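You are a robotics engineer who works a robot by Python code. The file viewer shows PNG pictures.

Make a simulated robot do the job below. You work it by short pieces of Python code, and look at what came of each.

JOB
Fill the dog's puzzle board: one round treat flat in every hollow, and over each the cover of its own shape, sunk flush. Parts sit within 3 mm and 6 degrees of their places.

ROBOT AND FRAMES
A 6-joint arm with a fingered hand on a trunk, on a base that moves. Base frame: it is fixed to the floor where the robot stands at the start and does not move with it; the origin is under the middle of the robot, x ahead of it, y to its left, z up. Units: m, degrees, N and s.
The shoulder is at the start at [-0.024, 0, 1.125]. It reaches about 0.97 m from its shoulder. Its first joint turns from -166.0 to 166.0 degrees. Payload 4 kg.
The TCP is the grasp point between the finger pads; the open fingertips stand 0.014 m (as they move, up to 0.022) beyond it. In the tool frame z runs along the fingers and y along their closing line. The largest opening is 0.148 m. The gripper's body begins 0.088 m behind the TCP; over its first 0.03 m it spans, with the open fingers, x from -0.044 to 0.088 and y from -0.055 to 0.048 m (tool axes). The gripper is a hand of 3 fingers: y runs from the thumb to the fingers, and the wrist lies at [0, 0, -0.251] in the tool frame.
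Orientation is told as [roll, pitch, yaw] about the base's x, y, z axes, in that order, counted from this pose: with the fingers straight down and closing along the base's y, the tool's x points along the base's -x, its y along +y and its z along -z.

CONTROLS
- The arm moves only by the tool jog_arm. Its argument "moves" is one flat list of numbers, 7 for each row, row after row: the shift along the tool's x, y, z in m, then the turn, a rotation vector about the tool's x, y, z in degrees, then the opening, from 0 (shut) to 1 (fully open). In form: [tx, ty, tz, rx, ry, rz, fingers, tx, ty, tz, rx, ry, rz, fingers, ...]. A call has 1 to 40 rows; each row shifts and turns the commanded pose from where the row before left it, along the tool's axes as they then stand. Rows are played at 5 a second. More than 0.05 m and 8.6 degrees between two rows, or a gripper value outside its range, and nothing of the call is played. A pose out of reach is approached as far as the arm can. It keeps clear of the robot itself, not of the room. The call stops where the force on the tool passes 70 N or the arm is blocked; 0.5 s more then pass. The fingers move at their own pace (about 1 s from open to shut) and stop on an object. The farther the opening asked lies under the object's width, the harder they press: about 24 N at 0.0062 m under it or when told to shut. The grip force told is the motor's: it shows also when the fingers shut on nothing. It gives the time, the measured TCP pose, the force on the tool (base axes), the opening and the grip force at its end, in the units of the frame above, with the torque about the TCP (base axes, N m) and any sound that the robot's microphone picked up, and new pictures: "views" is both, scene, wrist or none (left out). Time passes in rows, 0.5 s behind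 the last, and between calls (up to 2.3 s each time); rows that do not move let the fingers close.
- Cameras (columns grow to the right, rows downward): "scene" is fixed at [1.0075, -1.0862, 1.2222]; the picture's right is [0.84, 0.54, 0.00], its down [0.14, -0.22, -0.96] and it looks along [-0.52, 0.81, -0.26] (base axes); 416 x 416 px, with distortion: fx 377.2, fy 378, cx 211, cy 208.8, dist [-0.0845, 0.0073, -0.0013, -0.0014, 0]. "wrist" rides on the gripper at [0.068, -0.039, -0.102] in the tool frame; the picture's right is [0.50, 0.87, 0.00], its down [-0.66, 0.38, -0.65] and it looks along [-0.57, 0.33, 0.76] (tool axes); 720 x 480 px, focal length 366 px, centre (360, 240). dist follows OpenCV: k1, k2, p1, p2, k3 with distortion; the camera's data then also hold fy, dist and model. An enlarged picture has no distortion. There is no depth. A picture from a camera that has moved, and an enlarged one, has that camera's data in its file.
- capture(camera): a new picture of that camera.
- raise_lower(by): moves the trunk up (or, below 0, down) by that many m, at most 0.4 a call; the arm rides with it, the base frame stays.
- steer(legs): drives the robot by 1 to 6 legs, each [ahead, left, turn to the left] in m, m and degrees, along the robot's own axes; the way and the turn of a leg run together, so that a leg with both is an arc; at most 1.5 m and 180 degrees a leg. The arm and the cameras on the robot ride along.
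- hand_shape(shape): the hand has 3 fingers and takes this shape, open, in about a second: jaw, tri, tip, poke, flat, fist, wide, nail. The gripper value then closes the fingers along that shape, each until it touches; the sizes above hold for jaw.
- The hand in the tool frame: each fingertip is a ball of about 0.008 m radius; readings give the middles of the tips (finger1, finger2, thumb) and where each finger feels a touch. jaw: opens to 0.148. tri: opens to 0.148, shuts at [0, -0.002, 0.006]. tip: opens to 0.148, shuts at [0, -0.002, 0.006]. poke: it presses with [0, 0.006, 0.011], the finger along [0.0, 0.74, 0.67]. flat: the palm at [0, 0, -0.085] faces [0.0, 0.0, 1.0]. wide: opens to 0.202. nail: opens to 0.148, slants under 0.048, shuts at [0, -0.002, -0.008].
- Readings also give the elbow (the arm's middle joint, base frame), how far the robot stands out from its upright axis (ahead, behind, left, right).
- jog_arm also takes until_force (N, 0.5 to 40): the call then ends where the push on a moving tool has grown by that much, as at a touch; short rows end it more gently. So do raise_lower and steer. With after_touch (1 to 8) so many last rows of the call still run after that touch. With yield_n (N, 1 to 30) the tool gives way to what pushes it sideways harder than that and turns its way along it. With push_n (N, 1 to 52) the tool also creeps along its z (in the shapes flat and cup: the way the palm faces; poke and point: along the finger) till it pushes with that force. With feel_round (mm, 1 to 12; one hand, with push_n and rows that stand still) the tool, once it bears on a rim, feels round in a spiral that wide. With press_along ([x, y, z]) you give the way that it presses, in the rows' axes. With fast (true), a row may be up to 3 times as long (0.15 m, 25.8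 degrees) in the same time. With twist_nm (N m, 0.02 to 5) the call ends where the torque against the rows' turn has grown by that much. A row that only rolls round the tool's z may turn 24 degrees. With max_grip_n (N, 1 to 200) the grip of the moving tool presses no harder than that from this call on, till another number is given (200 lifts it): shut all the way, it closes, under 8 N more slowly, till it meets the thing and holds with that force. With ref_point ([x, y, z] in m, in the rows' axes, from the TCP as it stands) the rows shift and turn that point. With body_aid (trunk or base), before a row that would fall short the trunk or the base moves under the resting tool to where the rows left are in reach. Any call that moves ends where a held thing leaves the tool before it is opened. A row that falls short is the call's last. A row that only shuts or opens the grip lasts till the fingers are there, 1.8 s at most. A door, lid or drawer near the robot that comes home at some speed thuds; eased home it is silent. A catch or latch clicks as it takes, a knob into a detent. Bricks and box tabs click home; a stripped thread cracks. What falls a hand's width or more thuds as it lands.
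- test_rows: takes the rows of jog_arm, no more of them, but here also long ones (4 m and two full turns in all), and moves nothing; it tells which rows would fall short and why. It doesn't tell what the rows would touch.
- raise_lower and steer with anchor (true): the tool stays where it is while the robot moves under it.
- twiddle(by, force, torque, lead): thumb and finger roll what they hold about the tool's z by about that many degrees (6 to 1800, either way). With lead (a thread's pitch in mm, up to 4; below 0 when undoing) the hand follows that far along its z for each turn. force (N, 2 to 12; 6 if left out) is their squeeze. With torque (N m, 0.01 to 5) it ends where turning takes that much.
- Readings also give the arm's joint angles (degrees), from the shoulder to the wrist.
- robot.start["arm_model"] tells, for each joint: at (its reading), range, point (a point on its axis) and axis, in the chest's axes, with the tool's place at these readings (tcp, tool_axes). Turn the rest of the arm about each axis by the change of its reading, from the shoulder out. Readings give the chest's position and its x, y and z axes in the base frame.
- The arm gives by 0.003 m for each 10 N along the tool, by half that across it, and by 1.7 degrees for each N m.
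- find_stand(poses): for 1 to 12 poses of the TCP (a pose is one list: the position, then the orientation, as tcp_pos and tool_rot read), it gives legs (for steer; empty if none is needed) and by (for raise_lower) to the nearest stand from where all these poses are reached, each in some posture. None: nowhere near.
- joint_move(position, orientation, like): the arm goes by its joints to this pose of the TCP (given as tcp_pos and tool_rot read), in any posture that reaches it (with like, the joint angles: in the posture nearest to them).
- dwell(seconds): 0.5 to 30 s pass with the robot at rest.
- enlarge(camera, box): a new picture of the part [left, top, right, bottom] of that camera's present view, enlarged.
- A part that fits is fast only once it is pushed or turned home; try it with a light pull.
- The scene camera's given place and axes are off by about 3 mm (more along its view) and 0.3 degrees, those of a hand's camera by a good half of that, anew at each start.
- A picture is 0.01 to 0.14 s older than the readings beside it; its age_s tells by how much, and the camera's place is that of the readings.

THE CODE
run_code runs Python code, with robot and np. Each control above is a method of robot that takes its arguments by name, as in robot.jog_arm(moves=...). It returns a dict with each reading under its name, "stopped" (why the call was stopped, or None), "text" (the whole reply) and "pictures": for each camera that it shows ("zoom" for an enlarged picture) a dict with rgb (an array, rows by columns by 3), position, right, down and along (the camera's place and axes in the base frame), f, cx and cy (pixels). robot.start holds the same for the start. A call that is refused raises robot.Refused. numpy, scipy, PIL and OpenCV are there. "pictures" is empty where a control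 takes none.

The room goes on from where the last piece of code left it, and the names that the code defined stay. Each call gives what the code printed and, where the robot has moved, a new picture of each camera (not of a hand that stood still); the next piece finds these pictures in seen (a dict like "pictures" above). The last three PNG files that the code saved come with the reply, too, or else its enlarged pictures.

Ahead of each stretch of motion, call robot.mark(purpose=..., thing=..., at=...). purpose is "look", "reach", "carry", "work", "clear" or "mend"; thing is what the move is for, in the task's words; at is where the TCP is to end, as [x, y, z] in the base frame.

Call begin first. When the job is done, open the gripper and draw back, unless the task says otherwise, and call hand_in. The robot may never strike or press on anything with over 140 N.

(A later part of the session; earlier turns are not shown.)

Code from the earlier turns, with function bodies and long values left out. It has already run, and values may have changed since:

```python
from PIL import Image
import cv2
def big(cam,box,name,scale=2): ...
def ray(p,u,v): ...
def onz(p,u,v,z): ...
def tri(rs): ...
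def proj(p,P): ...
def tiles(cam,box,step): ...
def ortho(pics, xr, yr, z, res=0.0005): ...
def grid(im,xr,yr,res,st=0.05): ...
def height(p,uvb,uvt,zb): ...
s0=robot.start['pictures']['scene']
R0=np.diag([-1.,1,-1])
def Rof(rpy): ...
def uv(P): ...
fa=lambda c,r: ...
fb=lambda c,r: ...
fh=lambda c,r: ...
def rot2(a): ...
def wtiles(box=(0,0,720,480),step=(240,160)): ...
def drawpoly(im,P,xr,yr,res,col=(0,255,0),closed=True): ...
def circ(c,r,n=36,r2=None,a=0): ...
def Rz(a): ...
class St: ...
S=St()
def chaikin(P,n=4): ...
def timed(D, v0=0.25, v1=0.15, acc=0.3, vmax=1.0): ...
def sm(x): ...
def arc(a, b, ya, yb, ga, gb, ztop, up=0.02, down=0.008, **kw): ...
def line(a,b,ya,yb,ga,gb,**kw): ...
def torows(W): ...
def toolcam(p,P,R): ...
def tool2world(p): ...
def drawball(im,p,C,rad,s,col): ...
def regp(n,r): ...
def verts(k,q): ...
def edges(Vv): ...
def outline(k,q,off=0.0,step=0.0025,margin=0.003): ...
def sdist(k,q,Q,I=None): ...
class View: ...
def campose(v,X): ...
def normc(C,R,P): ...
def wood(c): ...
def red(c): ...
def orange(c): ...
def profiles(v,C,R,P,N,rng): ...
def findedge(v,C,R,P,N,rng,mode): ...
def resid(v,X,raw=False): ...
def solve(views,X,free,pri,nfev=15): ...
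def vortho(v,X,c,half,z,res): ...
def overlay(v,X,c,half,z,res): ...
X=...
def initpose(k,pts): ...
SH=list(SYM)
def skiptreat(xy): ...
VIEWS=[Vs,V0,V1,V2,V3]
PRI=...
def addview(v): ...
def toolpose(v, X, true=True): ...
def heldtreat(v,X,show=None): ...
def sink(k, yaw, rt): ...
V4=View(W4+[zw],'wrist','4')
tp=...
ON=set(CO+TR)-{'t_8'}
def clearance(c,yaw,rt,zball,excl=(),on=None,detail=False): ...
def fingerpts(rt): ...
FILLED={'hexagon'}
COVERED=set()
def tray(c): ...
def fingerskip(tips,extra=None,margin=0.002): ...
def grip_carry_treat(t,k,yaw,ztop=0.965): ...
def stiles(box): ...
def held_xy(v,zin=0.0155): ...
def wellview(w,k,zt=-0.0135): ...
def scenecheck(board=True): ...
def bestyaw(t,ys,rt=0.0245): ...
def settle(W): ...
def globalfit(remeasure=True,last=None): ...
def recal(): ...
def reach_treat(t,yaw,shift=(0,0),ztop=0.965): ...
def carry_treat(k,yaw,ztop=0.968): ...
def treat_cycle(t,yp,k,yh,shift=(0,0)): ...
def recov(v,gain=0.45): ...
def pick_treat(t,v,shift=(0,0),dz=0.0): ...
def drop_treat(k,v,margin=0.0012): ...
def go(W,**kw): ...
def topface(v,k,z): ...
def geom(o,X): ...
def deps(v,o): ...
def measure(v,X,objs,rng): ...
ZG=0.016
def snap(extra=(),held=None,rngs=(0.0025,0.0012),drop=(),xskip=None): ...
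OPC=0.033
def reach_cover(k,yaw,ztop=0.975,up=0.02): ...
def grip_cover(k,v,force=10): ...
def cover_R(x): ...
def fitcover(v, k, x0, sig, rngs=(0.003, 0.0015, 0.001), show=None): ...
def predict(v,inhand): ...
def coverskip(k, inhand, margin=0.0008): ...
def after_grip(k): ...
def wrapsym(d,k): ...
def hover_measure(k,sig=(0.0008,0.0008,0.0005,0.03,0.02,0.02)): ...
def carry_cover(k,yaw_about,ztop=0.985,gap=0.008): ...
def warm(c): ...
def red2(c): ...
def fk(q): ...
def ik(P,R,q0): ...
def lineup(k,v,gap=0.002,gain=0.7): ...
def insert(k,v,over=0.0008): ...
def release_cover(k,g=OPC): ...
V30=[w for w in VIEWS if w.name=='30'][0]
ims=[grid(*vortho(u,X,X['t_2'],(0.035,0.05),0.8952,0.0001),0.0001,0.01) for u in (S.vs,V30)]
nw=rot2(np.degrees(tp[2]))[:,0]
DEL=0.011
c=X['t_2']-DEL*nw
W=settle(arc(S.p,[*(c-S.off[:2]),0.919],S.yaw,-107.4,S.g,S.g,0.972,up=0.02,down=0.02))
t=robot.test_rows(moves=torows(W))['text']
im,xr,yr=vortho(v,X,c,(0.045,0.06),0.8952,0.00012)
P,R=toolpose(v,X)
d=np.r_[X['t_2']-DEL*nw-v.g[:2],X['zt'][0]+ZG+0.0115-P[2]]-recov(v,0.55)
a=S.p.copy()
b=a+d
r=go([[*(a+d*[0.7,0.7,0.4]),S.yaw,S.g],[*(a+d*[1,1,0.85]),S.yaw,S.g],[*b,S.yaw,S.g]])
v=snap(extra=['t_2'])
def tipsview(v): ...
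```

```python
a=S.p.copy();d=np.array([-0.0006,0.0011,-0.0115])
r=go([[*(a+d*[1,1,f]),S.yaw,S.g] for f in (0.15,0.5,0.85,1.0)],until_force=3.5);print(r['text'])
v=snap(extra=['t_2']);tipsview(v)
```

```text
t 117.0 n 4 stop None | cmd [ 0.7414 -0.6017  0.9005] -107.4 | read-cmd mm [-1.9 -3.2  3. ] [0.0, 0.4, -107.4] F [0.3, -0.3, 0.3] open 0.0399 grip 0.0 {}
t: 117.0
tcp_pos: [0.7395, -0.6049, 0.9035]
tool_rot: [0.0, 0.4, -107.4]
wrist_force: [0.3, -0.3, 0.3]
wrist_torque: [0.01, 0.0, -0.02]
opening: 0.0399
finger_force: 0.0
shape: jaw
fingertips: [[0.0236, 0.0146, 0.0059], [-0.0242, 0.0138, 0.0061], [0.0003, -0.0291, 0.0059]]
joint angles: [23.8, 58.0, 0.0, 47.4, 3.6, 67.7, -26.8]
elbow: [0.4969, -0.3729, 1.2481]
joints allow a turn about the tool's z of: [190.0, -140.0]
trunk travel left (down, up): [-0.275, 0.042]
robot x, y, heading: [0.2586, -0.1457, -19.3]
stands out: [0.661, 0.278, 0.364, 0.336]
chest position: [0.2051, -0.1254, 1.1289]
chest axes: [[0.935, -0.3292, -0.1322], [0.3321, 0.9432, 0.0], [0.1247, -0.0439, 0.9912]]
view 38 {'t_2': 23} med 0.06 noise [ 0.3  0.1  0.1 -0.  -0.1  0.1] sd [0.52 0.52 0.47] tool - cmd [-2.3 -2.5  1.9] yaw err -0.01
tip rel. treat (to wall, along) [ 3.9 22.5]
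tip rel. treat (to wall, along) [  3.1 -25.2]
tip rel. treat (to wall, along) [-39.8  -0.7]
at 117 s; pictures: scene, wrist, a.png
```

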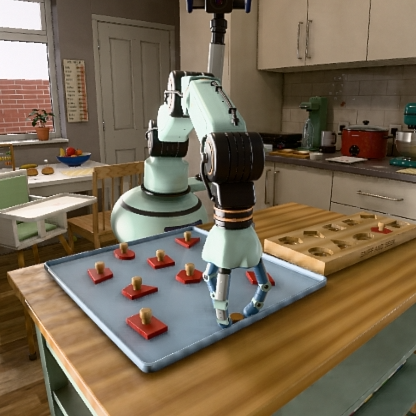

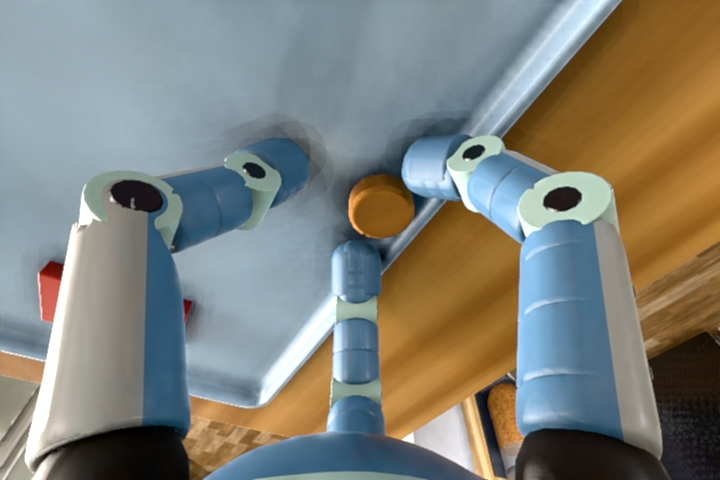

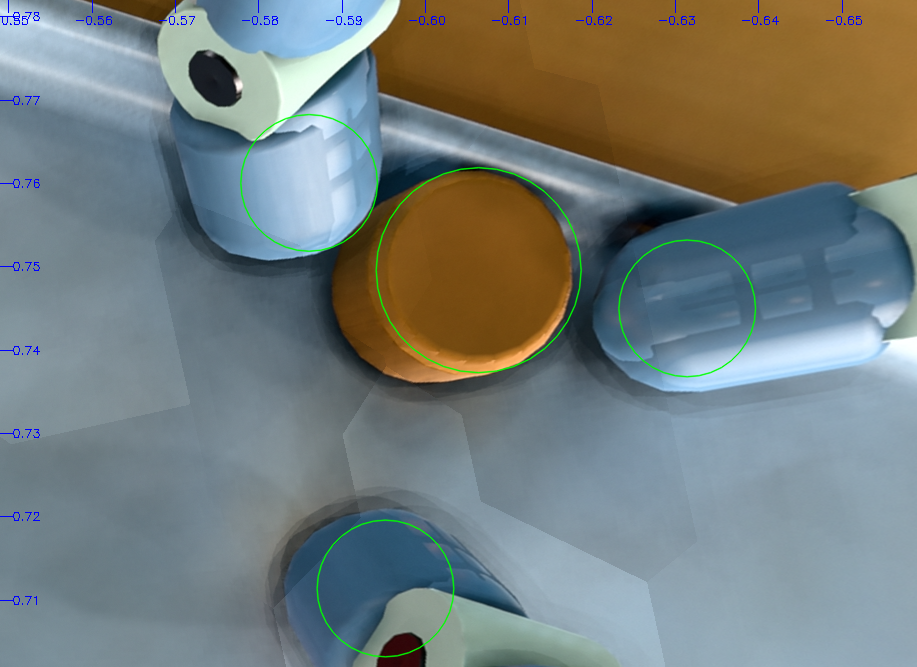

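```python
a=S.p.copy();d=np.array([-0.0003,0.0007,-0.0013])
r=go([[*(a+d),S.yaw,S.g],[*(a+d),S.yaw,0.0245]],max_grip_n=8);print(r['text'])
v=snap(extra=['t_2']);tipsview(v)
zf=big('scene',[200,280,269,349],'b.png',2)
```

```text
t 118.1 n 2 stop None | cmd [ 0.7411 -0.601   0.8992] -107.4 | read-cmd mm [-1.4 -1.5  0.5] [0.0, 0.4, -107.4] F [0.1, -0.5, 0.5] open 0.0266 grip 7.9 {'touch': [[0.0115, 0.007, 0.0037], [-0.0126, 0.0078, 0.0052], None]}
t: 118.1
tcp_pos: [0.7397, -0.6025, 0.8997]
tool_rot: [0.0, 0.4, -107.4]
wrist_force: [0.1, -0.5, 0.5]
wrist_torque: [-0.01, 0.02, 0.0]
opening: 0.0266
finger_force: 7.9
shape: jaw
fingertips: [[0.0183, 0.0069, 0.0042], [-0.0188, 0.0075, 0.0049], [-0.0008, -0.0144, 0.0033]]
touch: [[0.0115, 0.007, 0.0037], [-0.0126, 0.0078, 0.0052], -]
joint angles: [23.8, 58.0, 0.0, 47.9, 3.6, 67.3, -26.8]
elbow: [0.4993, -0.3723, 1.2486]
joints allow a turn about the tool's z of: [190.0, -140.0]
trunk travel left (down, up): [-0.275, 0.042]
robot x, y, heading: [0.2586, -0.1457, -19.3]
stands out: [0.66, 0.278, 0.364, 0.332]
chest position: [0.2051, -0.1254, 1.1289]
chest axes: [[0.935, -0.3292, -0.1322], [0.3321, 0.9433, 0.0], [0.1247, -0.0439, 0.9912]]
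view 39 {'c_rect': 25} med 0.09 noise [-1.   0.2  0.5 -0.1  0.5 -0.6] sd [0.38 0.43 0.38] tool - cmd [-2.3 -1.2  2.5] yaw err -0.08
tip rel. treat (to wall, along) [-4.6 19.1]
tip rel. treat (to wall, along) [ -4.1 -18. ]
tip rel. treat (to wall, along) [-26.   0.]
at 118 s; pictures: scene, wrist, a.png, b.png
```

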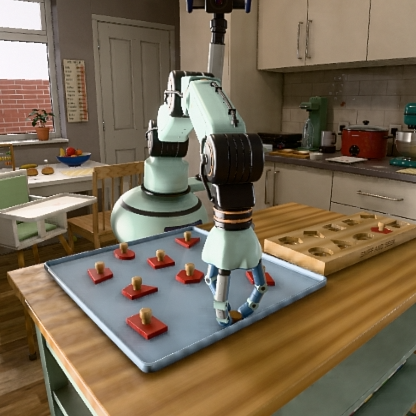

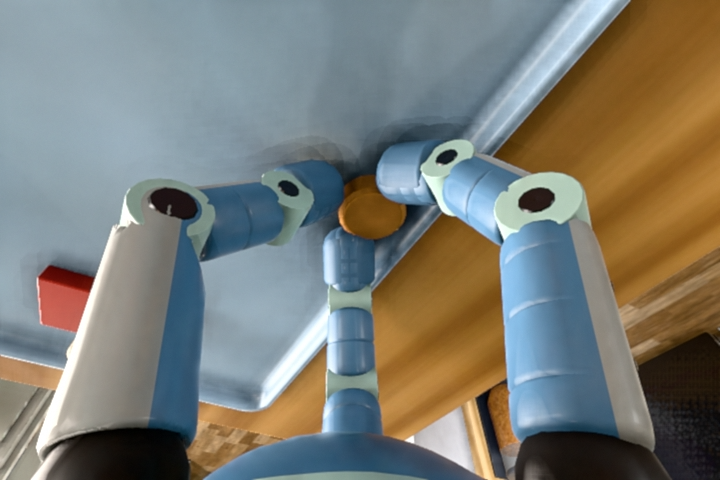

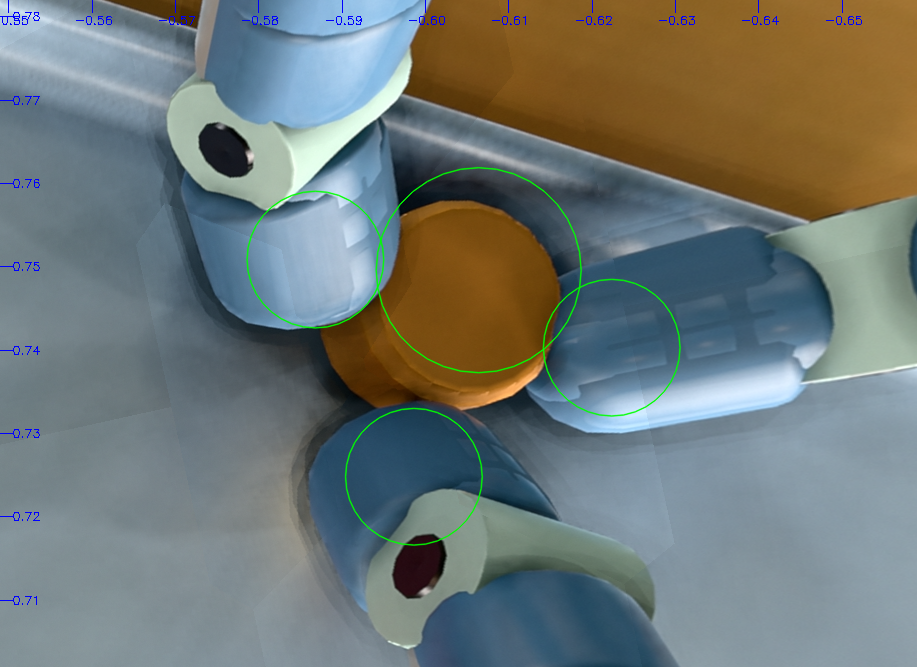

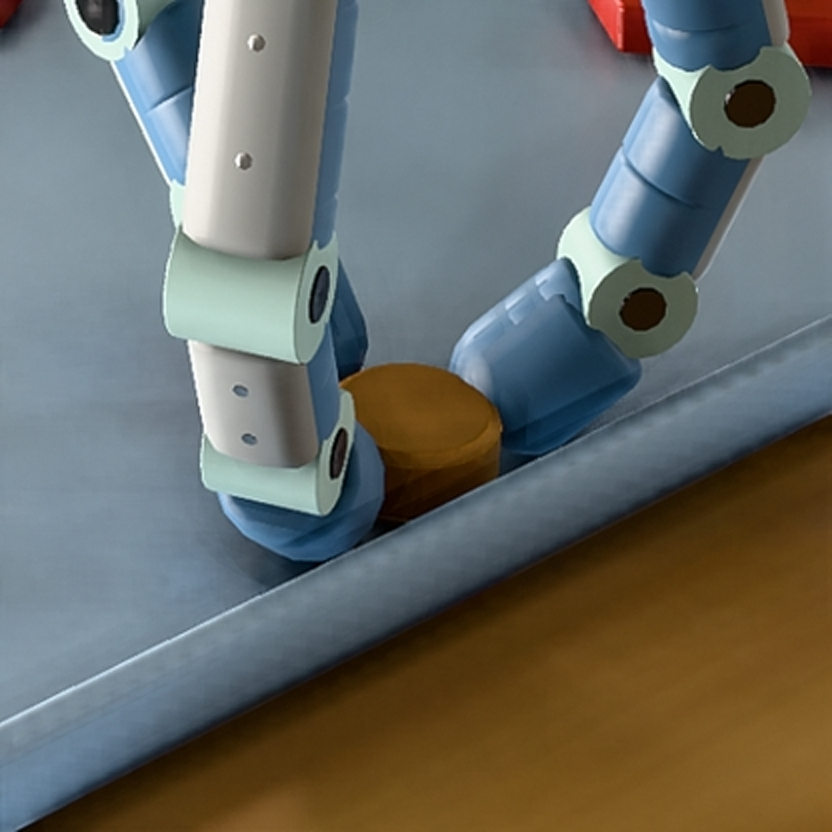

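```python
a=S.p.copy();d=np.r_[-0.011*nw,0.0]
robot.mark(purpose='work',thing='treat',at=[float(x) for x in a+d])
r=go([[*(a+d*0.5),S.yaw,S.g],[*(a+d),S.yaw,S.g],[*(a+d),S.yaw,S.g],[*(a+d),S.yaw,0.038]])
print(r['fingertips'])
for u in VIEWS:
    if 't_2' in u.objs: u.objs=[o for o in u.objs if o!='t_2'];u.obs=[o for o in u.obs if o[0]!='t_2']
X['t_2']=X['t_2']-0.012*nw
v=snap(extra=['t_2'],rngs=(0.004,0.003,0.0012));tipsview(v);print(X['t_2'],np.round(1000*(X['t_2']-v.g[:2]),1))
```

```text
t 119.9 n 4 stop None | cmd [ 0.7306 -0.5977  0.8992] -107.4 | read-cmd mm [-1.6 -0.8  0.6] [0.1, 0.4, -107.4] F [0.3, -0.3, 1.7] open 0.039 grip 0.0 {'touch': [[0.0224, 0.0132, 0.0146], None, None]}
[[0.0241, 0.0141, 0.0064], [-0.0241, 0.0142, 0.0061], [0.0001, -0.0272, 0.0054]]
view 40 {'t_2': 16} med 0.05 noise [-1.   0.2 -0.4  0.2  0.4 -0.2] sd [0.52 0.53 0.5 ] tool - cmd [-2.8 -1.8  1.9] yaw err -0.02
tip rel. treat (to wall, along) [ 0.4 23.8]
tip rel. treat (to wall, along) [  0.5 -24.4]
tip rel. treat (to wall, along) [-40.9  -0.1]
[ 0.7409 -0.6033] [12.6 -4.1]
at 120 s; pictures: scene, wrist, a.png
```

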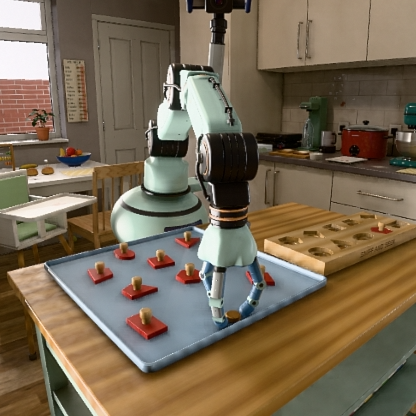

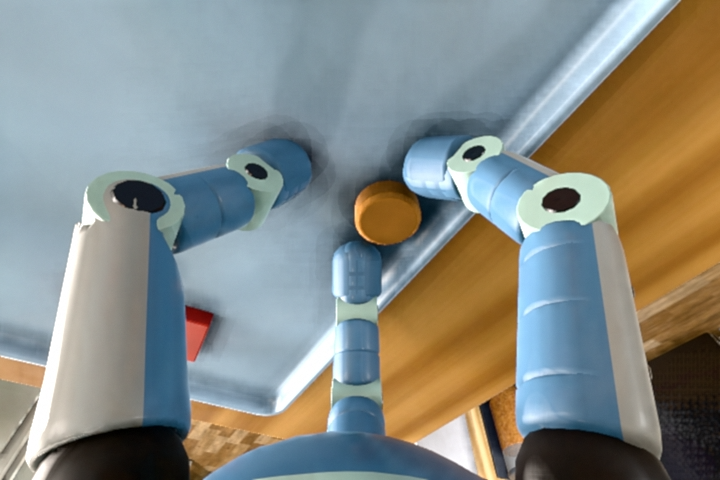

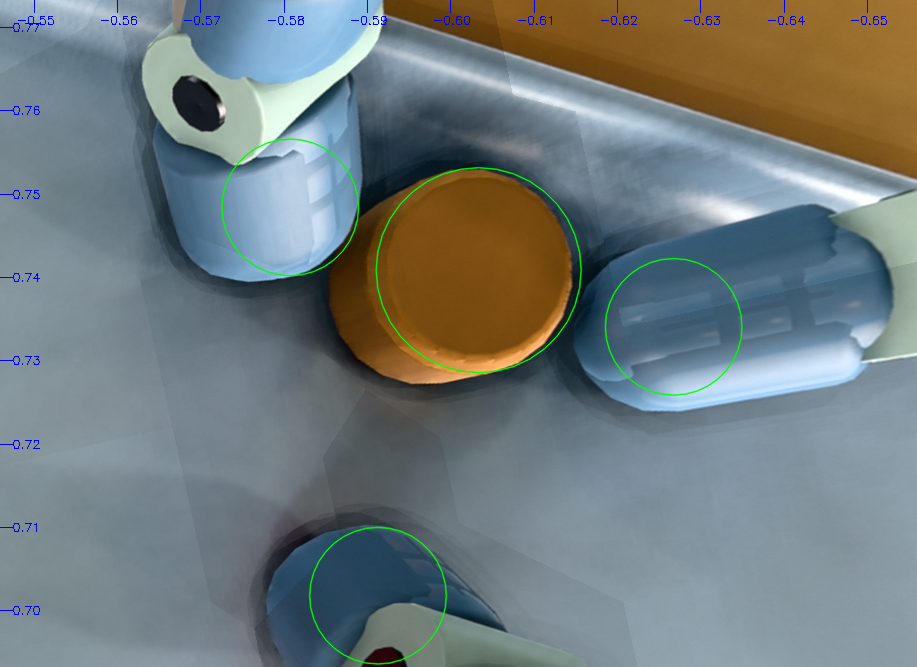

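```python
a=S.p.copy();d=np.r_[X['t_2']-v.g[:2]-0.0012*nw,0.0003]
robot.mark(purpose='reach',thing='treat',at=[float(x) for x in a+d])
r=go([[*(a+d*0.4),S.yaw,0.038],[*(a+d*0.85),S.yaw,0.038],[*(a+d),S.yaw,0.034],[*(a+d),S.yaw,0.034]]);print(r['fingertips'])
assert abs(r['wrist_force'][2])<6
r=go([[*S.p,S.yaw,0.0]],max_grip_n=8);print(r['fingertips'],r.get('touch'))
assert 0.018<r['opening']<0.027 and all(x is not None for x in r['touch'])
ON.discard('t_2')
v=carry_treat('circle',-85)
```

```text
t 121.2 n 4 stop None | cmd [ 0.742  -0.6014  0.8995] -107.4 | read-cmd mm [-2.3 -1.3 -0. ] [0.0, 0.4, -107.4] F [0.2, -0.3, 1.6] open 0.0335 grip 0.0 {'touch': [None, [-0.0207, 0.0108, 0.0148], None]}
[[0.0219, 0.013, 0.0054], [-0.0208, 0.012, 0.006], [-0.0005, -0.0247, 0.0054]]
t 122.4 n 1 stop None | cmd [ 0.742  -0.6014  0.8995] -107.4 | read-cmd mm [-2.3 -1.2  0.3] [0.0, 0.4, -107.4] F [0.2, 0.4, -0.4] open 0.0205 grip 7.9 {'touch': [[0.0114, 0.0063, 0.006], [-0.0103, 0.0068, 0.0063], [-0.0006, -0.0121, 0.0059]]}
[[0.0161, 0.0089, 0.0062], [-0.015, 0.0088, 0.0053], [0.0007, -0.0174, 0.006]] [[0.0114, 0.0063, 0.006], [-0.0103, 0.0068, 0.0063], [-0.0006, -0.0121, 0.0059]]
t 125.0 n 12 stop None | cmd [ 0.794  -0.3004  0.944 ] -85.0 | read-cmd mm [-2.4  0.5 -1. ] [-0.1, -0.2, -85.2] F [0.2, -1.0, 0.4] open 0.0209 grip 8.2 {'touch': [[0.0113, 0.0059, 0.0055], [-0.0104, 0.0059, 0.0048], [-0.0001, -0.0122, 0.0062]]}
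view 41 {'h_triangle': 41, 'h_hexagon': 11, 'h_circle': 21, 'w_circle': 14, 'c_rhombus': 23, 'b_board': 29} med 0.06 noise [-0.  -0.2  0.7  0.  -0.   0.2] sd [0.19 0.13 0.18] tool - cmd [-2.9  0.5 -0.9] yaw err -0.16
held [-0.   0.5 16.2] 37 well - treat mm [ 1.4 -1.5] well - grasp pt [ 1.2 -1.5]
at 125 s; pictures: scene, wrist, a.png
```

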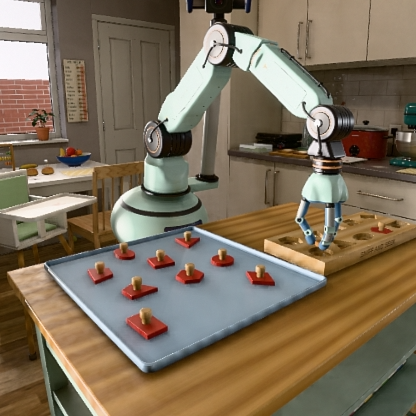

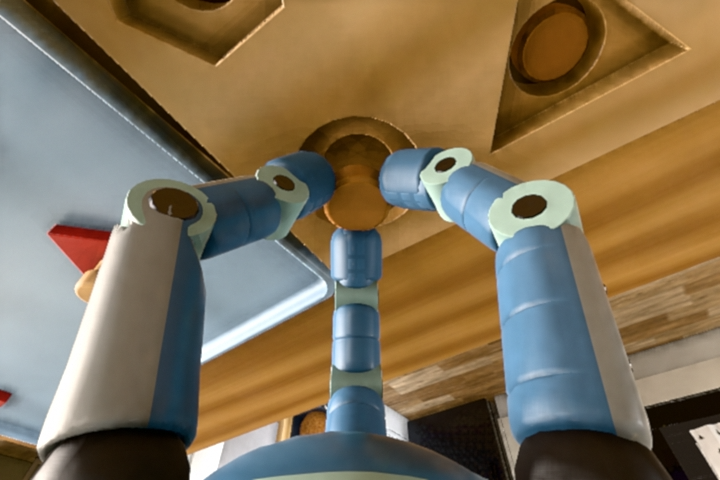

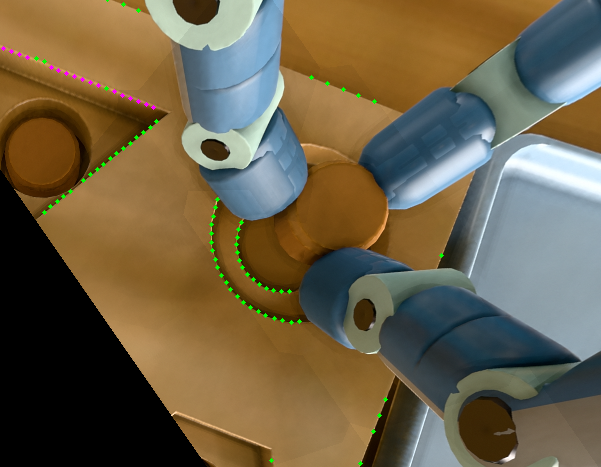

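```python
S.off=np.array([-0.0019,-0.0009,0.0009])
def recov(v,gain=0.65):
    P,R=toolpose(v,X);return -gain*(P-v.cmd[0]-S.off)
w=drop_treat('circle',v,margin=0.0014)
q=topface(w,'circle',X['zb'][0]-0.012);print('treat off centre mm',np.round(1000*(q[0][:2]-X['h_circle'][:2]),1),q[2:])
```

```text
move mm [  0.7  -0.6 -13.7]
t 125.8 n 3 stop None | cmd [ 0.7947 -0.301   0.9303] -85.0 | read-cmd mm [-1.1 -0.5  0.3] [0.0, -0.2, -85.2] F [0.1, 0.3, 0.7] open 0.021 grip 8.3 {'touch': [[0.0112, 0.0056, 0.0054], [-0.0113, 0.0059, 0.0056], [-0.0003, -0.0125, 0.0055]]}
t 126.8 n 1 stop None | cmd [ 0.7947 -0.301   0.9303] -85.0 | read-cmd mm [-1.1 -0.7  0.3] [0.0, -0.2, -85.2] F [-0.1, 0.3, -0.7] open 0.0284 grip 0.0 {}
view 42 {'h_triangle': 47, 'h_hexagon': 19, 'h_circle': 30, 'c_rhombus': 20, 'b_board': 27} med 0.15 noise [-1.1 -0.9 -0.8  0.4  0.2 -0.8] sd [0.17 0.13 0.15] tool - cmd [-0.6 -1.4  0.4] yaw err -0.14
grasp pt - well [ 1.7 -1. ]
treat off centre mm [ 0.4 -1.1] (np.float64(0.0198505995001144), 109)
at 127 s; pictures: scene, wrist, a.png
```

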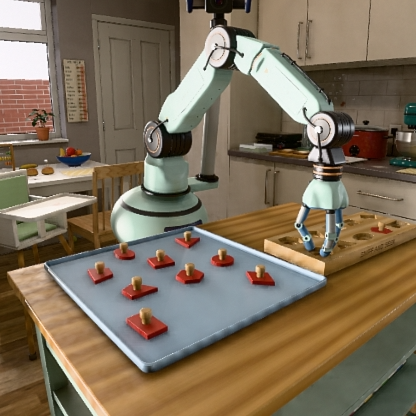

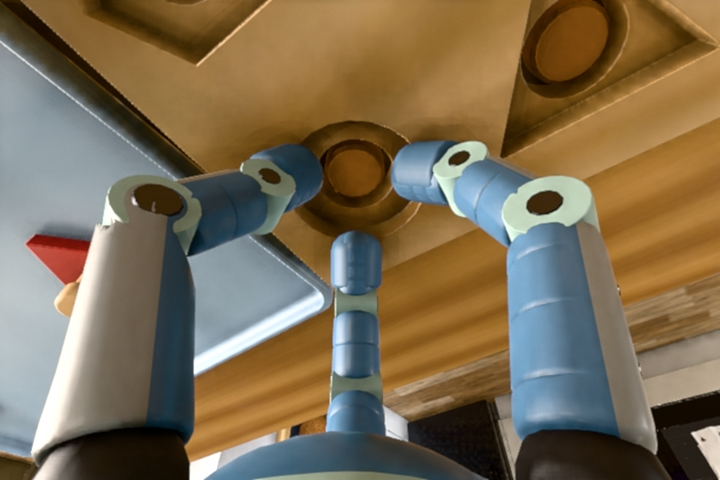

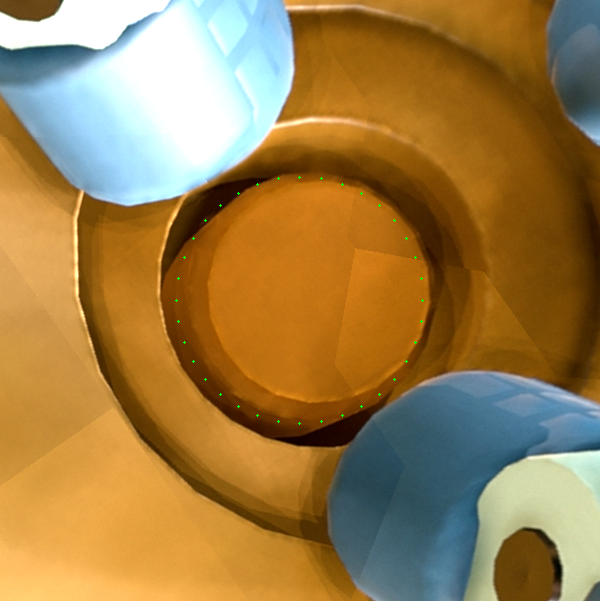

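```python
def carry_cover(k,yaw_about,ztop=0.985,gap=0.005):
    H=X['h_'+k];p,Rc=S.inhand;yh=np.degrees(np.arctan2(*(R0@Rc)[1::-1,0]))
    yaw=yaw_about+wrapsym(np.degrees(H[2])-yh-yaw_about,k)
    tgt=np.r_[H[:2],X['zb'][0]+0.0006+gap]-Rz(yaw)@R0@p-S.off
    robot.mark(purpose='carry',thing=k+' cover',at=[float(tgt[0]),float(tgt[1]),float(tgt[2]-gap-0.009)])
    W=arc(S.p,tgt+[0,0,0.008],S.yaw,yaw,0,0,ztop,up=0.032,down=0.008,v1=0.2)
    W=np.vstack([W]+[[*tgt[:2],tgt[2]+h,yaw,0] for h in (0.004,0.0015,0.0003,0)])
    t=robot.test_rows(moves=torows(W))['text'];assert 'every row' in t,t
    r=go(W);assert 0.011<r['opening']<0.021
    v=hover_measure(k);S.inhand=v.inhand
    return v
def fetch(k,yp,yh,up=0.02):
    assert not scenecheck(board=False)
    v=reach_cover(k,yp,up=up)
    r=grip_cover(k,v);assert 0.011<r['opening']<0.021 and all(x is not None for x in r['touch'])
    v=after_grip(k);assert np.linalg.norm(S.inhand[0][:2])<0.004
    return carry_cover(k,yh)
v=fetch('rect',-90,-6.5,up=0.012)
```

```text
scene check, doubtful: {}
finger clearance (np.float64(0.02874365913417596), 'wall')
t 130.0 n 14 stop None | cmd [ 0.6384 -0.6957  0.938 ] -90.0 | read-cmd mm [-3.1 -3.  -0.4] [0.2, 0.2, -90.3] F [-1.1, 0.7, -0.6] open 0.0304 grip 0.1 {}
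view 43 {'c_rect': 43} med 0.05 noise [ 0.   0.   0.1 -0.  -0.1  0. ] sd [0.52 0.52 0.45] tool - cmd [-3.3 -3.1 -0.9] yaw err -0.13
target - grasp pt mm [0.9 1.7] moved [-0.1 -0. ]
move mm [ -0.    0.3 -22. ]
t 130.9 n 3 stop None | cmd [ 0.6383 -0.6954  0.916 ] -90.0 | read-cmd mm [-1.5 -1.3  1. ] [0.2, 0.2, -90.3] F [0.5, 0.0, 0.1] open 0.0304 grip 0.1 {}
t 132.3 n 1 stop None | cmd [ 0.6383 -0.6954  0.916 ] -90.0 | read-cmd mm [-1.7 -1.3  1.1] [0.2, 0.1, -90.3] F [-0.2, 0.0, 0.7] open 0.0123 grip 10.0 {'touch': [[0.0076, 0.0053, 0.0058], [-0.0076, 0.0038, 0.006], [-0.0004, -0.0082, 0.006]]}
[[0.013, 0.0091, 0.0058], [-0.0134, 0.0068, 0.0066], [0.0003, -0.0141, 0.0058]]
Traceback (most recent call last):
  File "code63", line 18, in <module>
    v=fetch('rect',-90,-6.5,up=0.012)
  File "code63", line 16, in fetch
    v=after_grip(k);assert np.linalg.norm(S.inhand[0][:2])<0.004
  File "code47", line 46, in after_grip
    v=snap(held='cover')
  File "code46", line 19, in snap
    print('view',v.name,{o[0]:len(o[1]) for o in v.obs},'med',round(1000*np.median(np.abs(np.concatenate(e))),2),'noise',np.round(X['v_'+v.name]*1000,1),'sd',np.round(v.sd['v_'+v.name][:3],2),'tool - cmd',np.round(1000*(P-S.p),1),'yaw err',round(v.yaw-S.yaw,2))
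                                                                                          ~~~~~~~~~~~~~~^^^
ValueError: need at least one array to concatenate
at 132 s; pictures: scene, wrist, a.png
```

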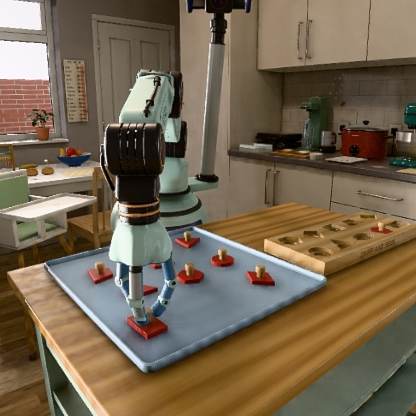

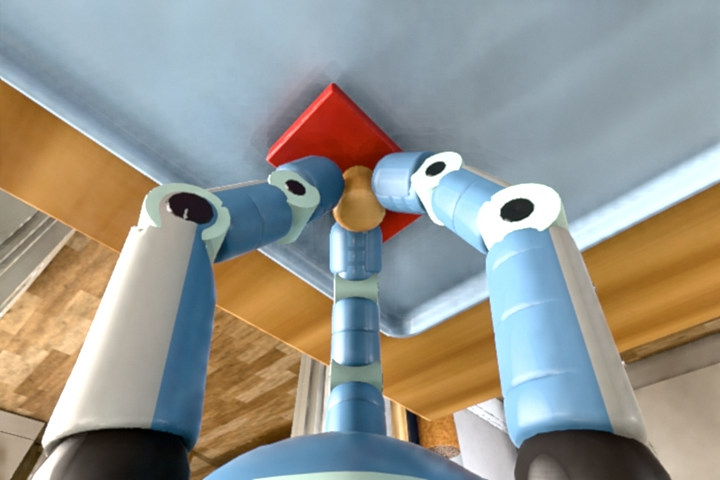

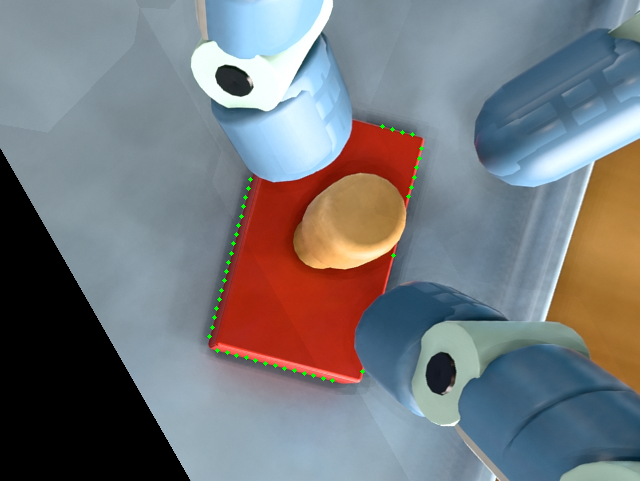

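```python
VIEWS.pop()
def snap(extra=(),held=None,rngs=(0.0025,0.0012),drop=(),xskip=None):
    ex=[(np.array([-0.0,0.0,0.011]),0.0155)] if held=='treat' else None
    fs=fingerskip(S.r['fingertips'],ex)
    pics=wtiles((0,0,720,480),(240,160))
    pics.append(robot.enlarge(camera='wrist',box=[207,65,507,265] if held=='cover' else [255,85,459,221])['pictures']['zoom'])
    pics.append(robot.enlarge(camera='wrist',box=[255,150,459,286])['pictures']['zoom'])
    v=View(pics,'wrist',str(S.n));S.n+=1;addview(v);v.cmd=(S.p.copy(),S.yaw);v.fskip=fs
    v.skip=fs if xskip is None else (lambda xy:fs(xy)|xskip(xy))
    objs=['h_'+k for k in SH if k not in COVERED]+['w_'+k for k in SH if k not in FILLED]+['p_'+k for k in COVERED]+[o for o in ON]
    v.objs=[o for o in objs if o not in drop and np.linalg.norm(X['h'+o[1:] if o[0]=='w' else o][:2]-S.p[:2])<0.30]+['b_board']
    pri=dict(PRI)
    for o in extra: pri[o]=(X[o].copy(),np.array([0.001,0.001,0.03,0.0005])[:len(X[o])])
    for rng in rngs:
        measure(v,X,v.objs,rng);v.sd=solve([v],X,['v_'+v.name,*extra],pri)
    VIEWS.append(v);P,R=toolpose(v,X);v.g=P+R@S.tin;v.yaw=np.degrees(np.arctan2(-R[1,0],-R[0,0]))
    e=resid(v,X,True)
    print('view',v.name,{o[0]:len(o[1]) for o in v.obs},'med',round(1000*np.median(np.abs(np.concatenate(e))),2) if e else None,'noise',np.round(X['v_'+v.name]*1000,1),'sd',np.round(v.sd['v_'+v.name][:3],2),'tool - cmd',np.round(1000*(P-S.p),1),'yaw err',round(v.yaw-S.yaw,2))
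    for w in VIEWS[:-12]:
        if w.name not in('s',): w.pics=None
    return v
v=after_grip('rect');assert np.linalg.norm(S.inhand[0][:2])<0.004
v=carry_cover('rect',-6.5)
```

```text
view 45 {} med None noise [0. 0. 0. 0. 0. 0.] sd [0.6 0.6 0.6] tool - cmd [-2.6 -2.3  1.1] yaw err -0.18
cover pts 53 edges [ 0  7 24 22] in hand mm [ 1.05  0.77 32.31] yaw in hand 254.58 tilt deg [ 0.01 -0.07] sd [0.1  0.17 0.33] [0.32 0.63 0.54] med 0.003
t 137.4 n 25 stop None | cmd [0.917  0.0122 0.9511] -5.8 | read-cmd mm [ 1.3 -1.   0.9] [0.0, -0.1, -6.3] F [0.6, -0.5, -0.9] open 0.0124 grip 10.1 {'touch': [[0.0085, 0.0053, 0.006], [-0.0074, 0.0051, 0.0061], [-0.0003, -0.0084, 0.0063]]}
view 46 {'h_rect': 31, 'h_rhombus': 26, 'p_pentagon': 24, 'b_board': 36} med 0.07 noise [ 0.2 -0.1  1.4  0.3 -0.1  0.1] sd [0.17 0.17 0.17] tool - cmd [ 0.6 -0.9  2.1] yaw err -0.27
cover pts 62 edges [ 2 14 24 22] in hand mm [ 0.96  0.84 32.29] yaw in hand -105.63 tilt deg [-0.54  0.28] sd [0.21 0.11 0.4 ] [0.33 0.7  0.84] med 0.004
hollow - cover: mm [-2.65 -0.17] deg 0.49 | underside over board 6.2
at 137 s; pictures: scene, wrist, a.png
```

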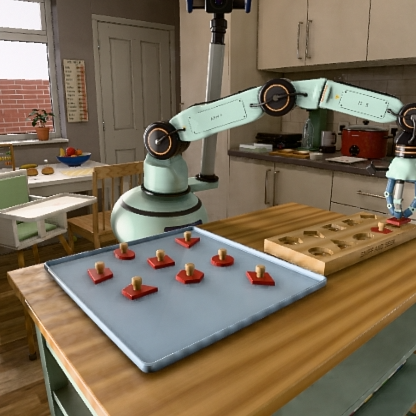

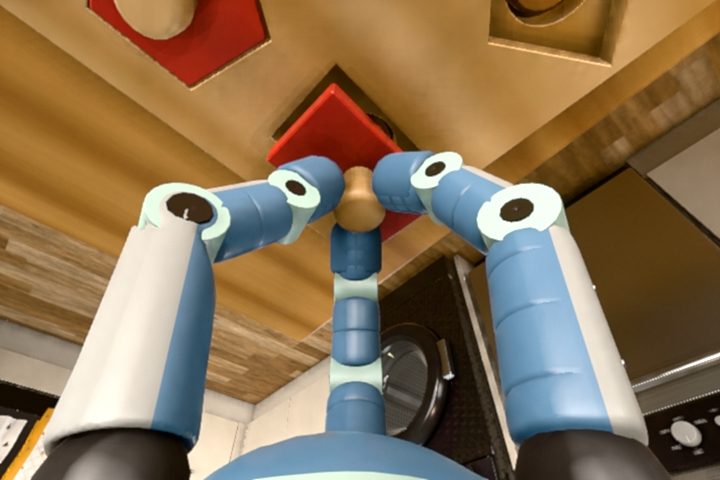

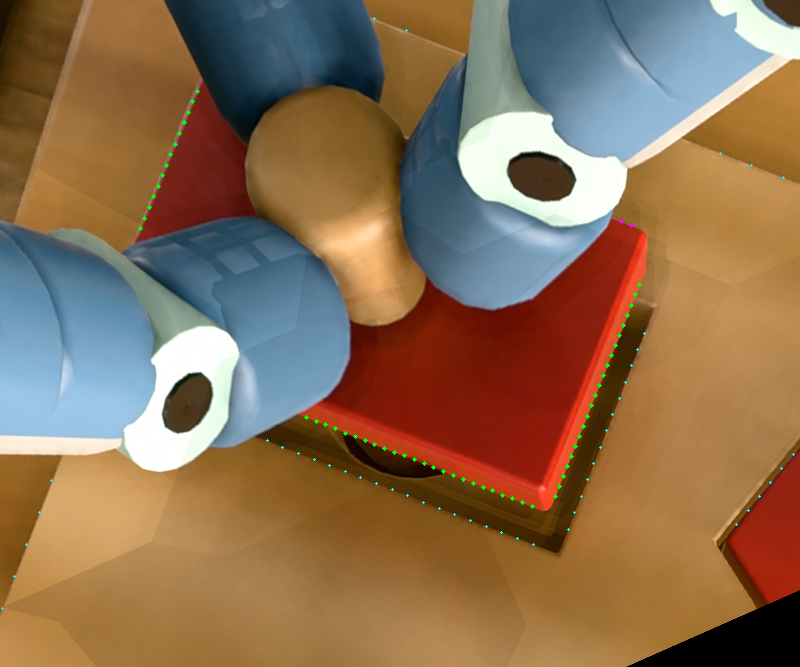

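```python
OFFK={u.well:toolpose(u,X)[0]-u.cmd[0] for u in VIEWS if hasattr(u,'well')}
OFFK['hexagon']=toolpose(V4,X)[0]-V4.cmd[0]
print({k:np.round(1000*x,1).tolist() for k,x in OFFK.items()})
def localoff(k): o=OFFK[k];return np.array([0.6*o[0]+0.4*-0.0011,-0.0009,0.0009])
def seat(k,v):
    n=0
    while True:
        if n and np.linalg.norm(v.err[:2])<0.00075 and abs(v.err[2])<0.9: break
        if n==0 and v.gap<0.0055 and np.linalg.norm(v.err[:2])<0.0004 and abs(v.err[2])<0.6: break
        assert n<3 and np.linalg.norm(v.err[:2])<0.006
        v=lineup(k,v,gap=(0.002 if n==0 else min(v.gap,0.0013)),gain=(0.3 if n==0 else 0.1));n+=1
    r=insert(k,v)
    return v,r
S.off=np.array([0.0004,-0.0009,0.001])
v,r=seat('rect',v)
```

```text
{'kite': [-0.6, 0.2, 1.2], 'triangle': [0.6, 1.2, -0.8], 'ellipse': [-0.5, -0.1, 0.4], 'pentagon': [-2.6, 1.2, -0.3], 'square': [-1.0, -0.2, -0.2], 'trapezoid': [-0.6, -0.5, 1.0], 'rhombus': [-0.9, -0.3, 0.9], 'rect': [0.8, -0.9, 0.8], 'circle': [-0.6, -1.4, 0.4], 'hexagon': [-1.0, 0.7, 0.5]}
move mm [-2.6  -0.16 -3.9 ] turn 0.49
t 138.3 n 3 stop None | cmd [0.9144 0.012  0.9472] -5.3 | read-cmd mm [-0.8 -1.3  1.4] [0.1, -0.2, -5.7] F [0.4, 0.4, 0.1] open 0.0124 grip 10.3 {'touch': [[0.0088, 0.005, 0.0057], [-0.0081, 0.0046, 0.0064], [-0.0007, -0.0081, 0.0061]]}
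view 47 {'h_rhombus': 29, 'p_pentagon': 25, 'b_board': 41} med 0.06 noise [-0.3 -0.9  0.6 -0.4  0.1  0.4] sd [0.17 0.19 0.15] tool - cmd [-1.  -1.4  1.7] yaw err -0.24
cover pts 63 edges [ 2 15 24 22] in hand mm [ 0.98  0.85 32.25] yaw in hand -105.68 tilt deg [-0.47  0.15] sd [0.11 0.08 0.17] [0.26 0.25 0.27] med 0.005
hollow - cover: mm [1.48 0.44] deg 0.02 | underside over board 2.0
move mm [ 1.34  0.39 -0.62] turn 0.02
t 139.0 n 3 stop None | cmd [0.9157 0.0124 0.9466] -5.3 | read-cmd mm [-0.1 -1.5  0.4] [0.1, -0.1, -5.7] F [-0.2, 0.6, 0.3] open 0.0124 grip 9.9 {'touch': [[0.0082, 0.0056, 0.0062], [-0.0082, 0.0049, 0.0067], [0.0001, -0.0072, 0.0066]]}
view 48 {'h_rect': 13, 'h_rhombus': 29, 'p_pentagon': 25, 'b_board': 39} med 0.06 noise [ 0.3  0.3  0.9 -0.1 -0.3  0.7] sd [0.17 0.18 0.15] tool - cmd [-0.8 -1.   1.2] yaw err -0.26
cover pts 63 edges [ 2 15 24 22] in hand mm [ 1.    0.84 32.21] yaw in hand -105.68 tilt deg [-0.54  0.33] sd [0.11 0.08 0.17] [0.26 0.25 0.27] med 0.007
hollow - cover: mm [ 0.1  -0.28] deg 0.04 | underside over board 0.9
t 140.3 n 5 stop None | cmd [0.9158 0.0122 0.9358] -5.3 | read-cmd mm [ 0.5 -1.5  1.9] [0.1, -0.2, -5.7] F [-0.1, 0.1, -0.6] open 0.0123 grip 10.2 {'touch': [[0.0081, 0.0055, 0.0061], [-0.0079, 0.0048, 0.0058], [-0.0009, -0.0079, 0.0059]]}
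sunk mm 8.6
at 140 s; pictures: scene, wrist, a.png
```

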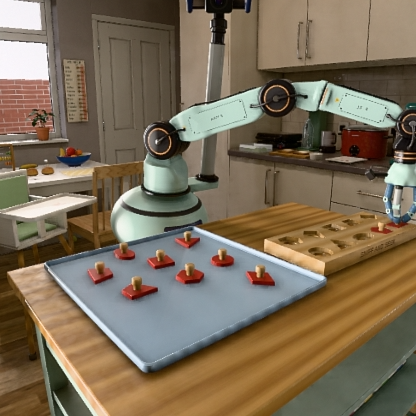

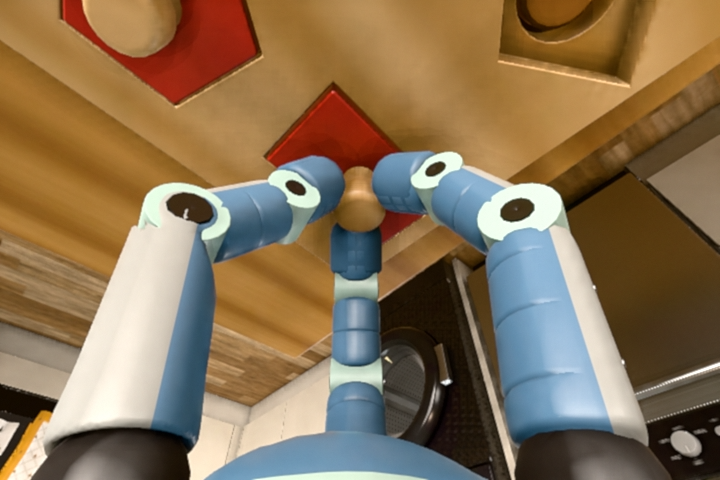

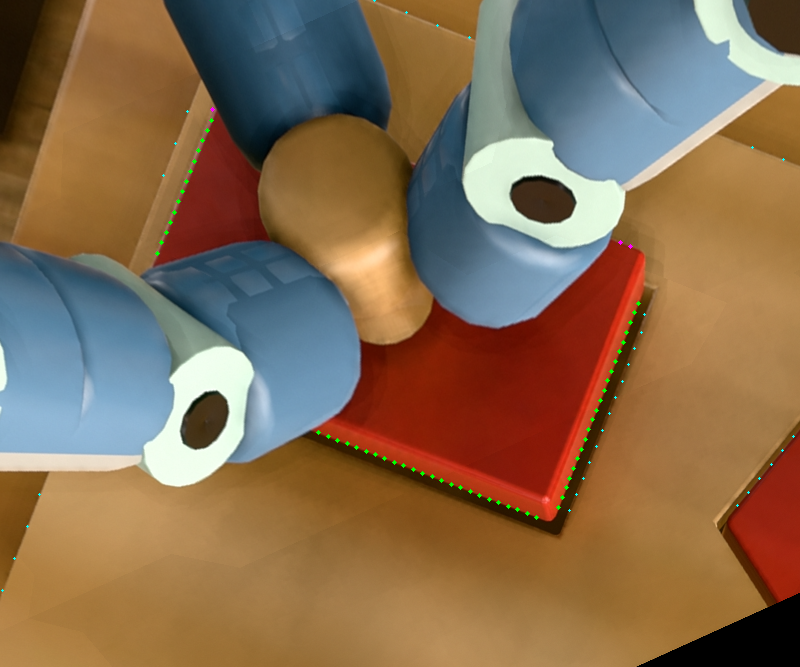

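```python
S.off=np.array([-0.0012,-0.001,0.001])
w=release_cover('rect');Image.open('a.png').save('b.png')
def seat(k,v):
    n=0
    while True:
        if n and np.linalg.norm(v.err[:2])<0.00075 and abs(v.err[2])<0.9: break
        assert n<3 and np.linalg.norm(v.err[:2])<0.006
        v=lineup(k,v,gap=(0.002 if n==0 else min(v.gap,0.0013)),gain=(0.65 if n==0 else 0.15));n+=1
    r=insert(k,v,over=0.0013)
    return v,r
v=fetch('rhombus',-60,20)
```

```text
t 141.3 n 1 stop None | cmd [0.9158 0.0122 0.9358] -5.3 | read-cmd mm [ 0.7 -1.8  1.8] [0.1, -0.2, -5.7] F [0.4, -0.2, 1.4] open 0.033 grip 0.2 {}
view 49 {'h_rhombus': 29, 'p_rect': 10, 'p_pentagon': 25, 'b_board': 37} med 0.05 noise [-0.7 -0.7 -0.3 -0.2  0.4  0.1] sd [0.16 0.18 0.15] tool - cmd [ 0.1 -1.2  2.5] yaw err -0.27
rect placed: off mm [ 0.72 -0.13] deg -0.3 top edge vs board mm -0.37
scene check, doubtful: {}
finger clearance (np.float64(0.05338353843621398), 'wall')
t 144.7 n 16 stop None | cmd [ 0.7161 -0.444   0.938 ] -60.0 | read-cmd mm [-0.9  3.6  0.9] [0.2, -0.1, -60.3] F [0.0, 0.3, 0.3] open 0.0333 grip 0.0 {}
view 50 {'h_circle': 20, 'c_hexagon': 10, 'c_rhombus': 35, 'b_board': 19} med 0.04 noise [-0.   0.6 -0.4  0.3 -0.1  0.5] sd [0.21 0.22 0.15] tool - cmd [-2.   3.8  0.6] yaw err -0.2
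target - grasp pt mm [ 0.6 -5.5] moved [-0.  -0.2]
Traceback (most recent call last):
  File "code66", line 11, in <module>
    v=fetch('rhombus',-60,20)
  File "code63", line 14, in fetch
    v=reach_cover(k,yp,up=up)
  File "code46", line 33, in reach_cover
    assert sum(len(q[1]) for q in v.obs if q[0]==o)>=18 and np.linalg.norm(d)<0.0045
           ^^^^^^^^^^^^^^^^^^^^^^^^^^^^^^^^^^^^^^^^^^^^^^^^^^^^^^^^^^^^^^^^^^^^^^^^^
AssertionError
at 145 s; pictures: scene, wrist, b.png, a.png
```

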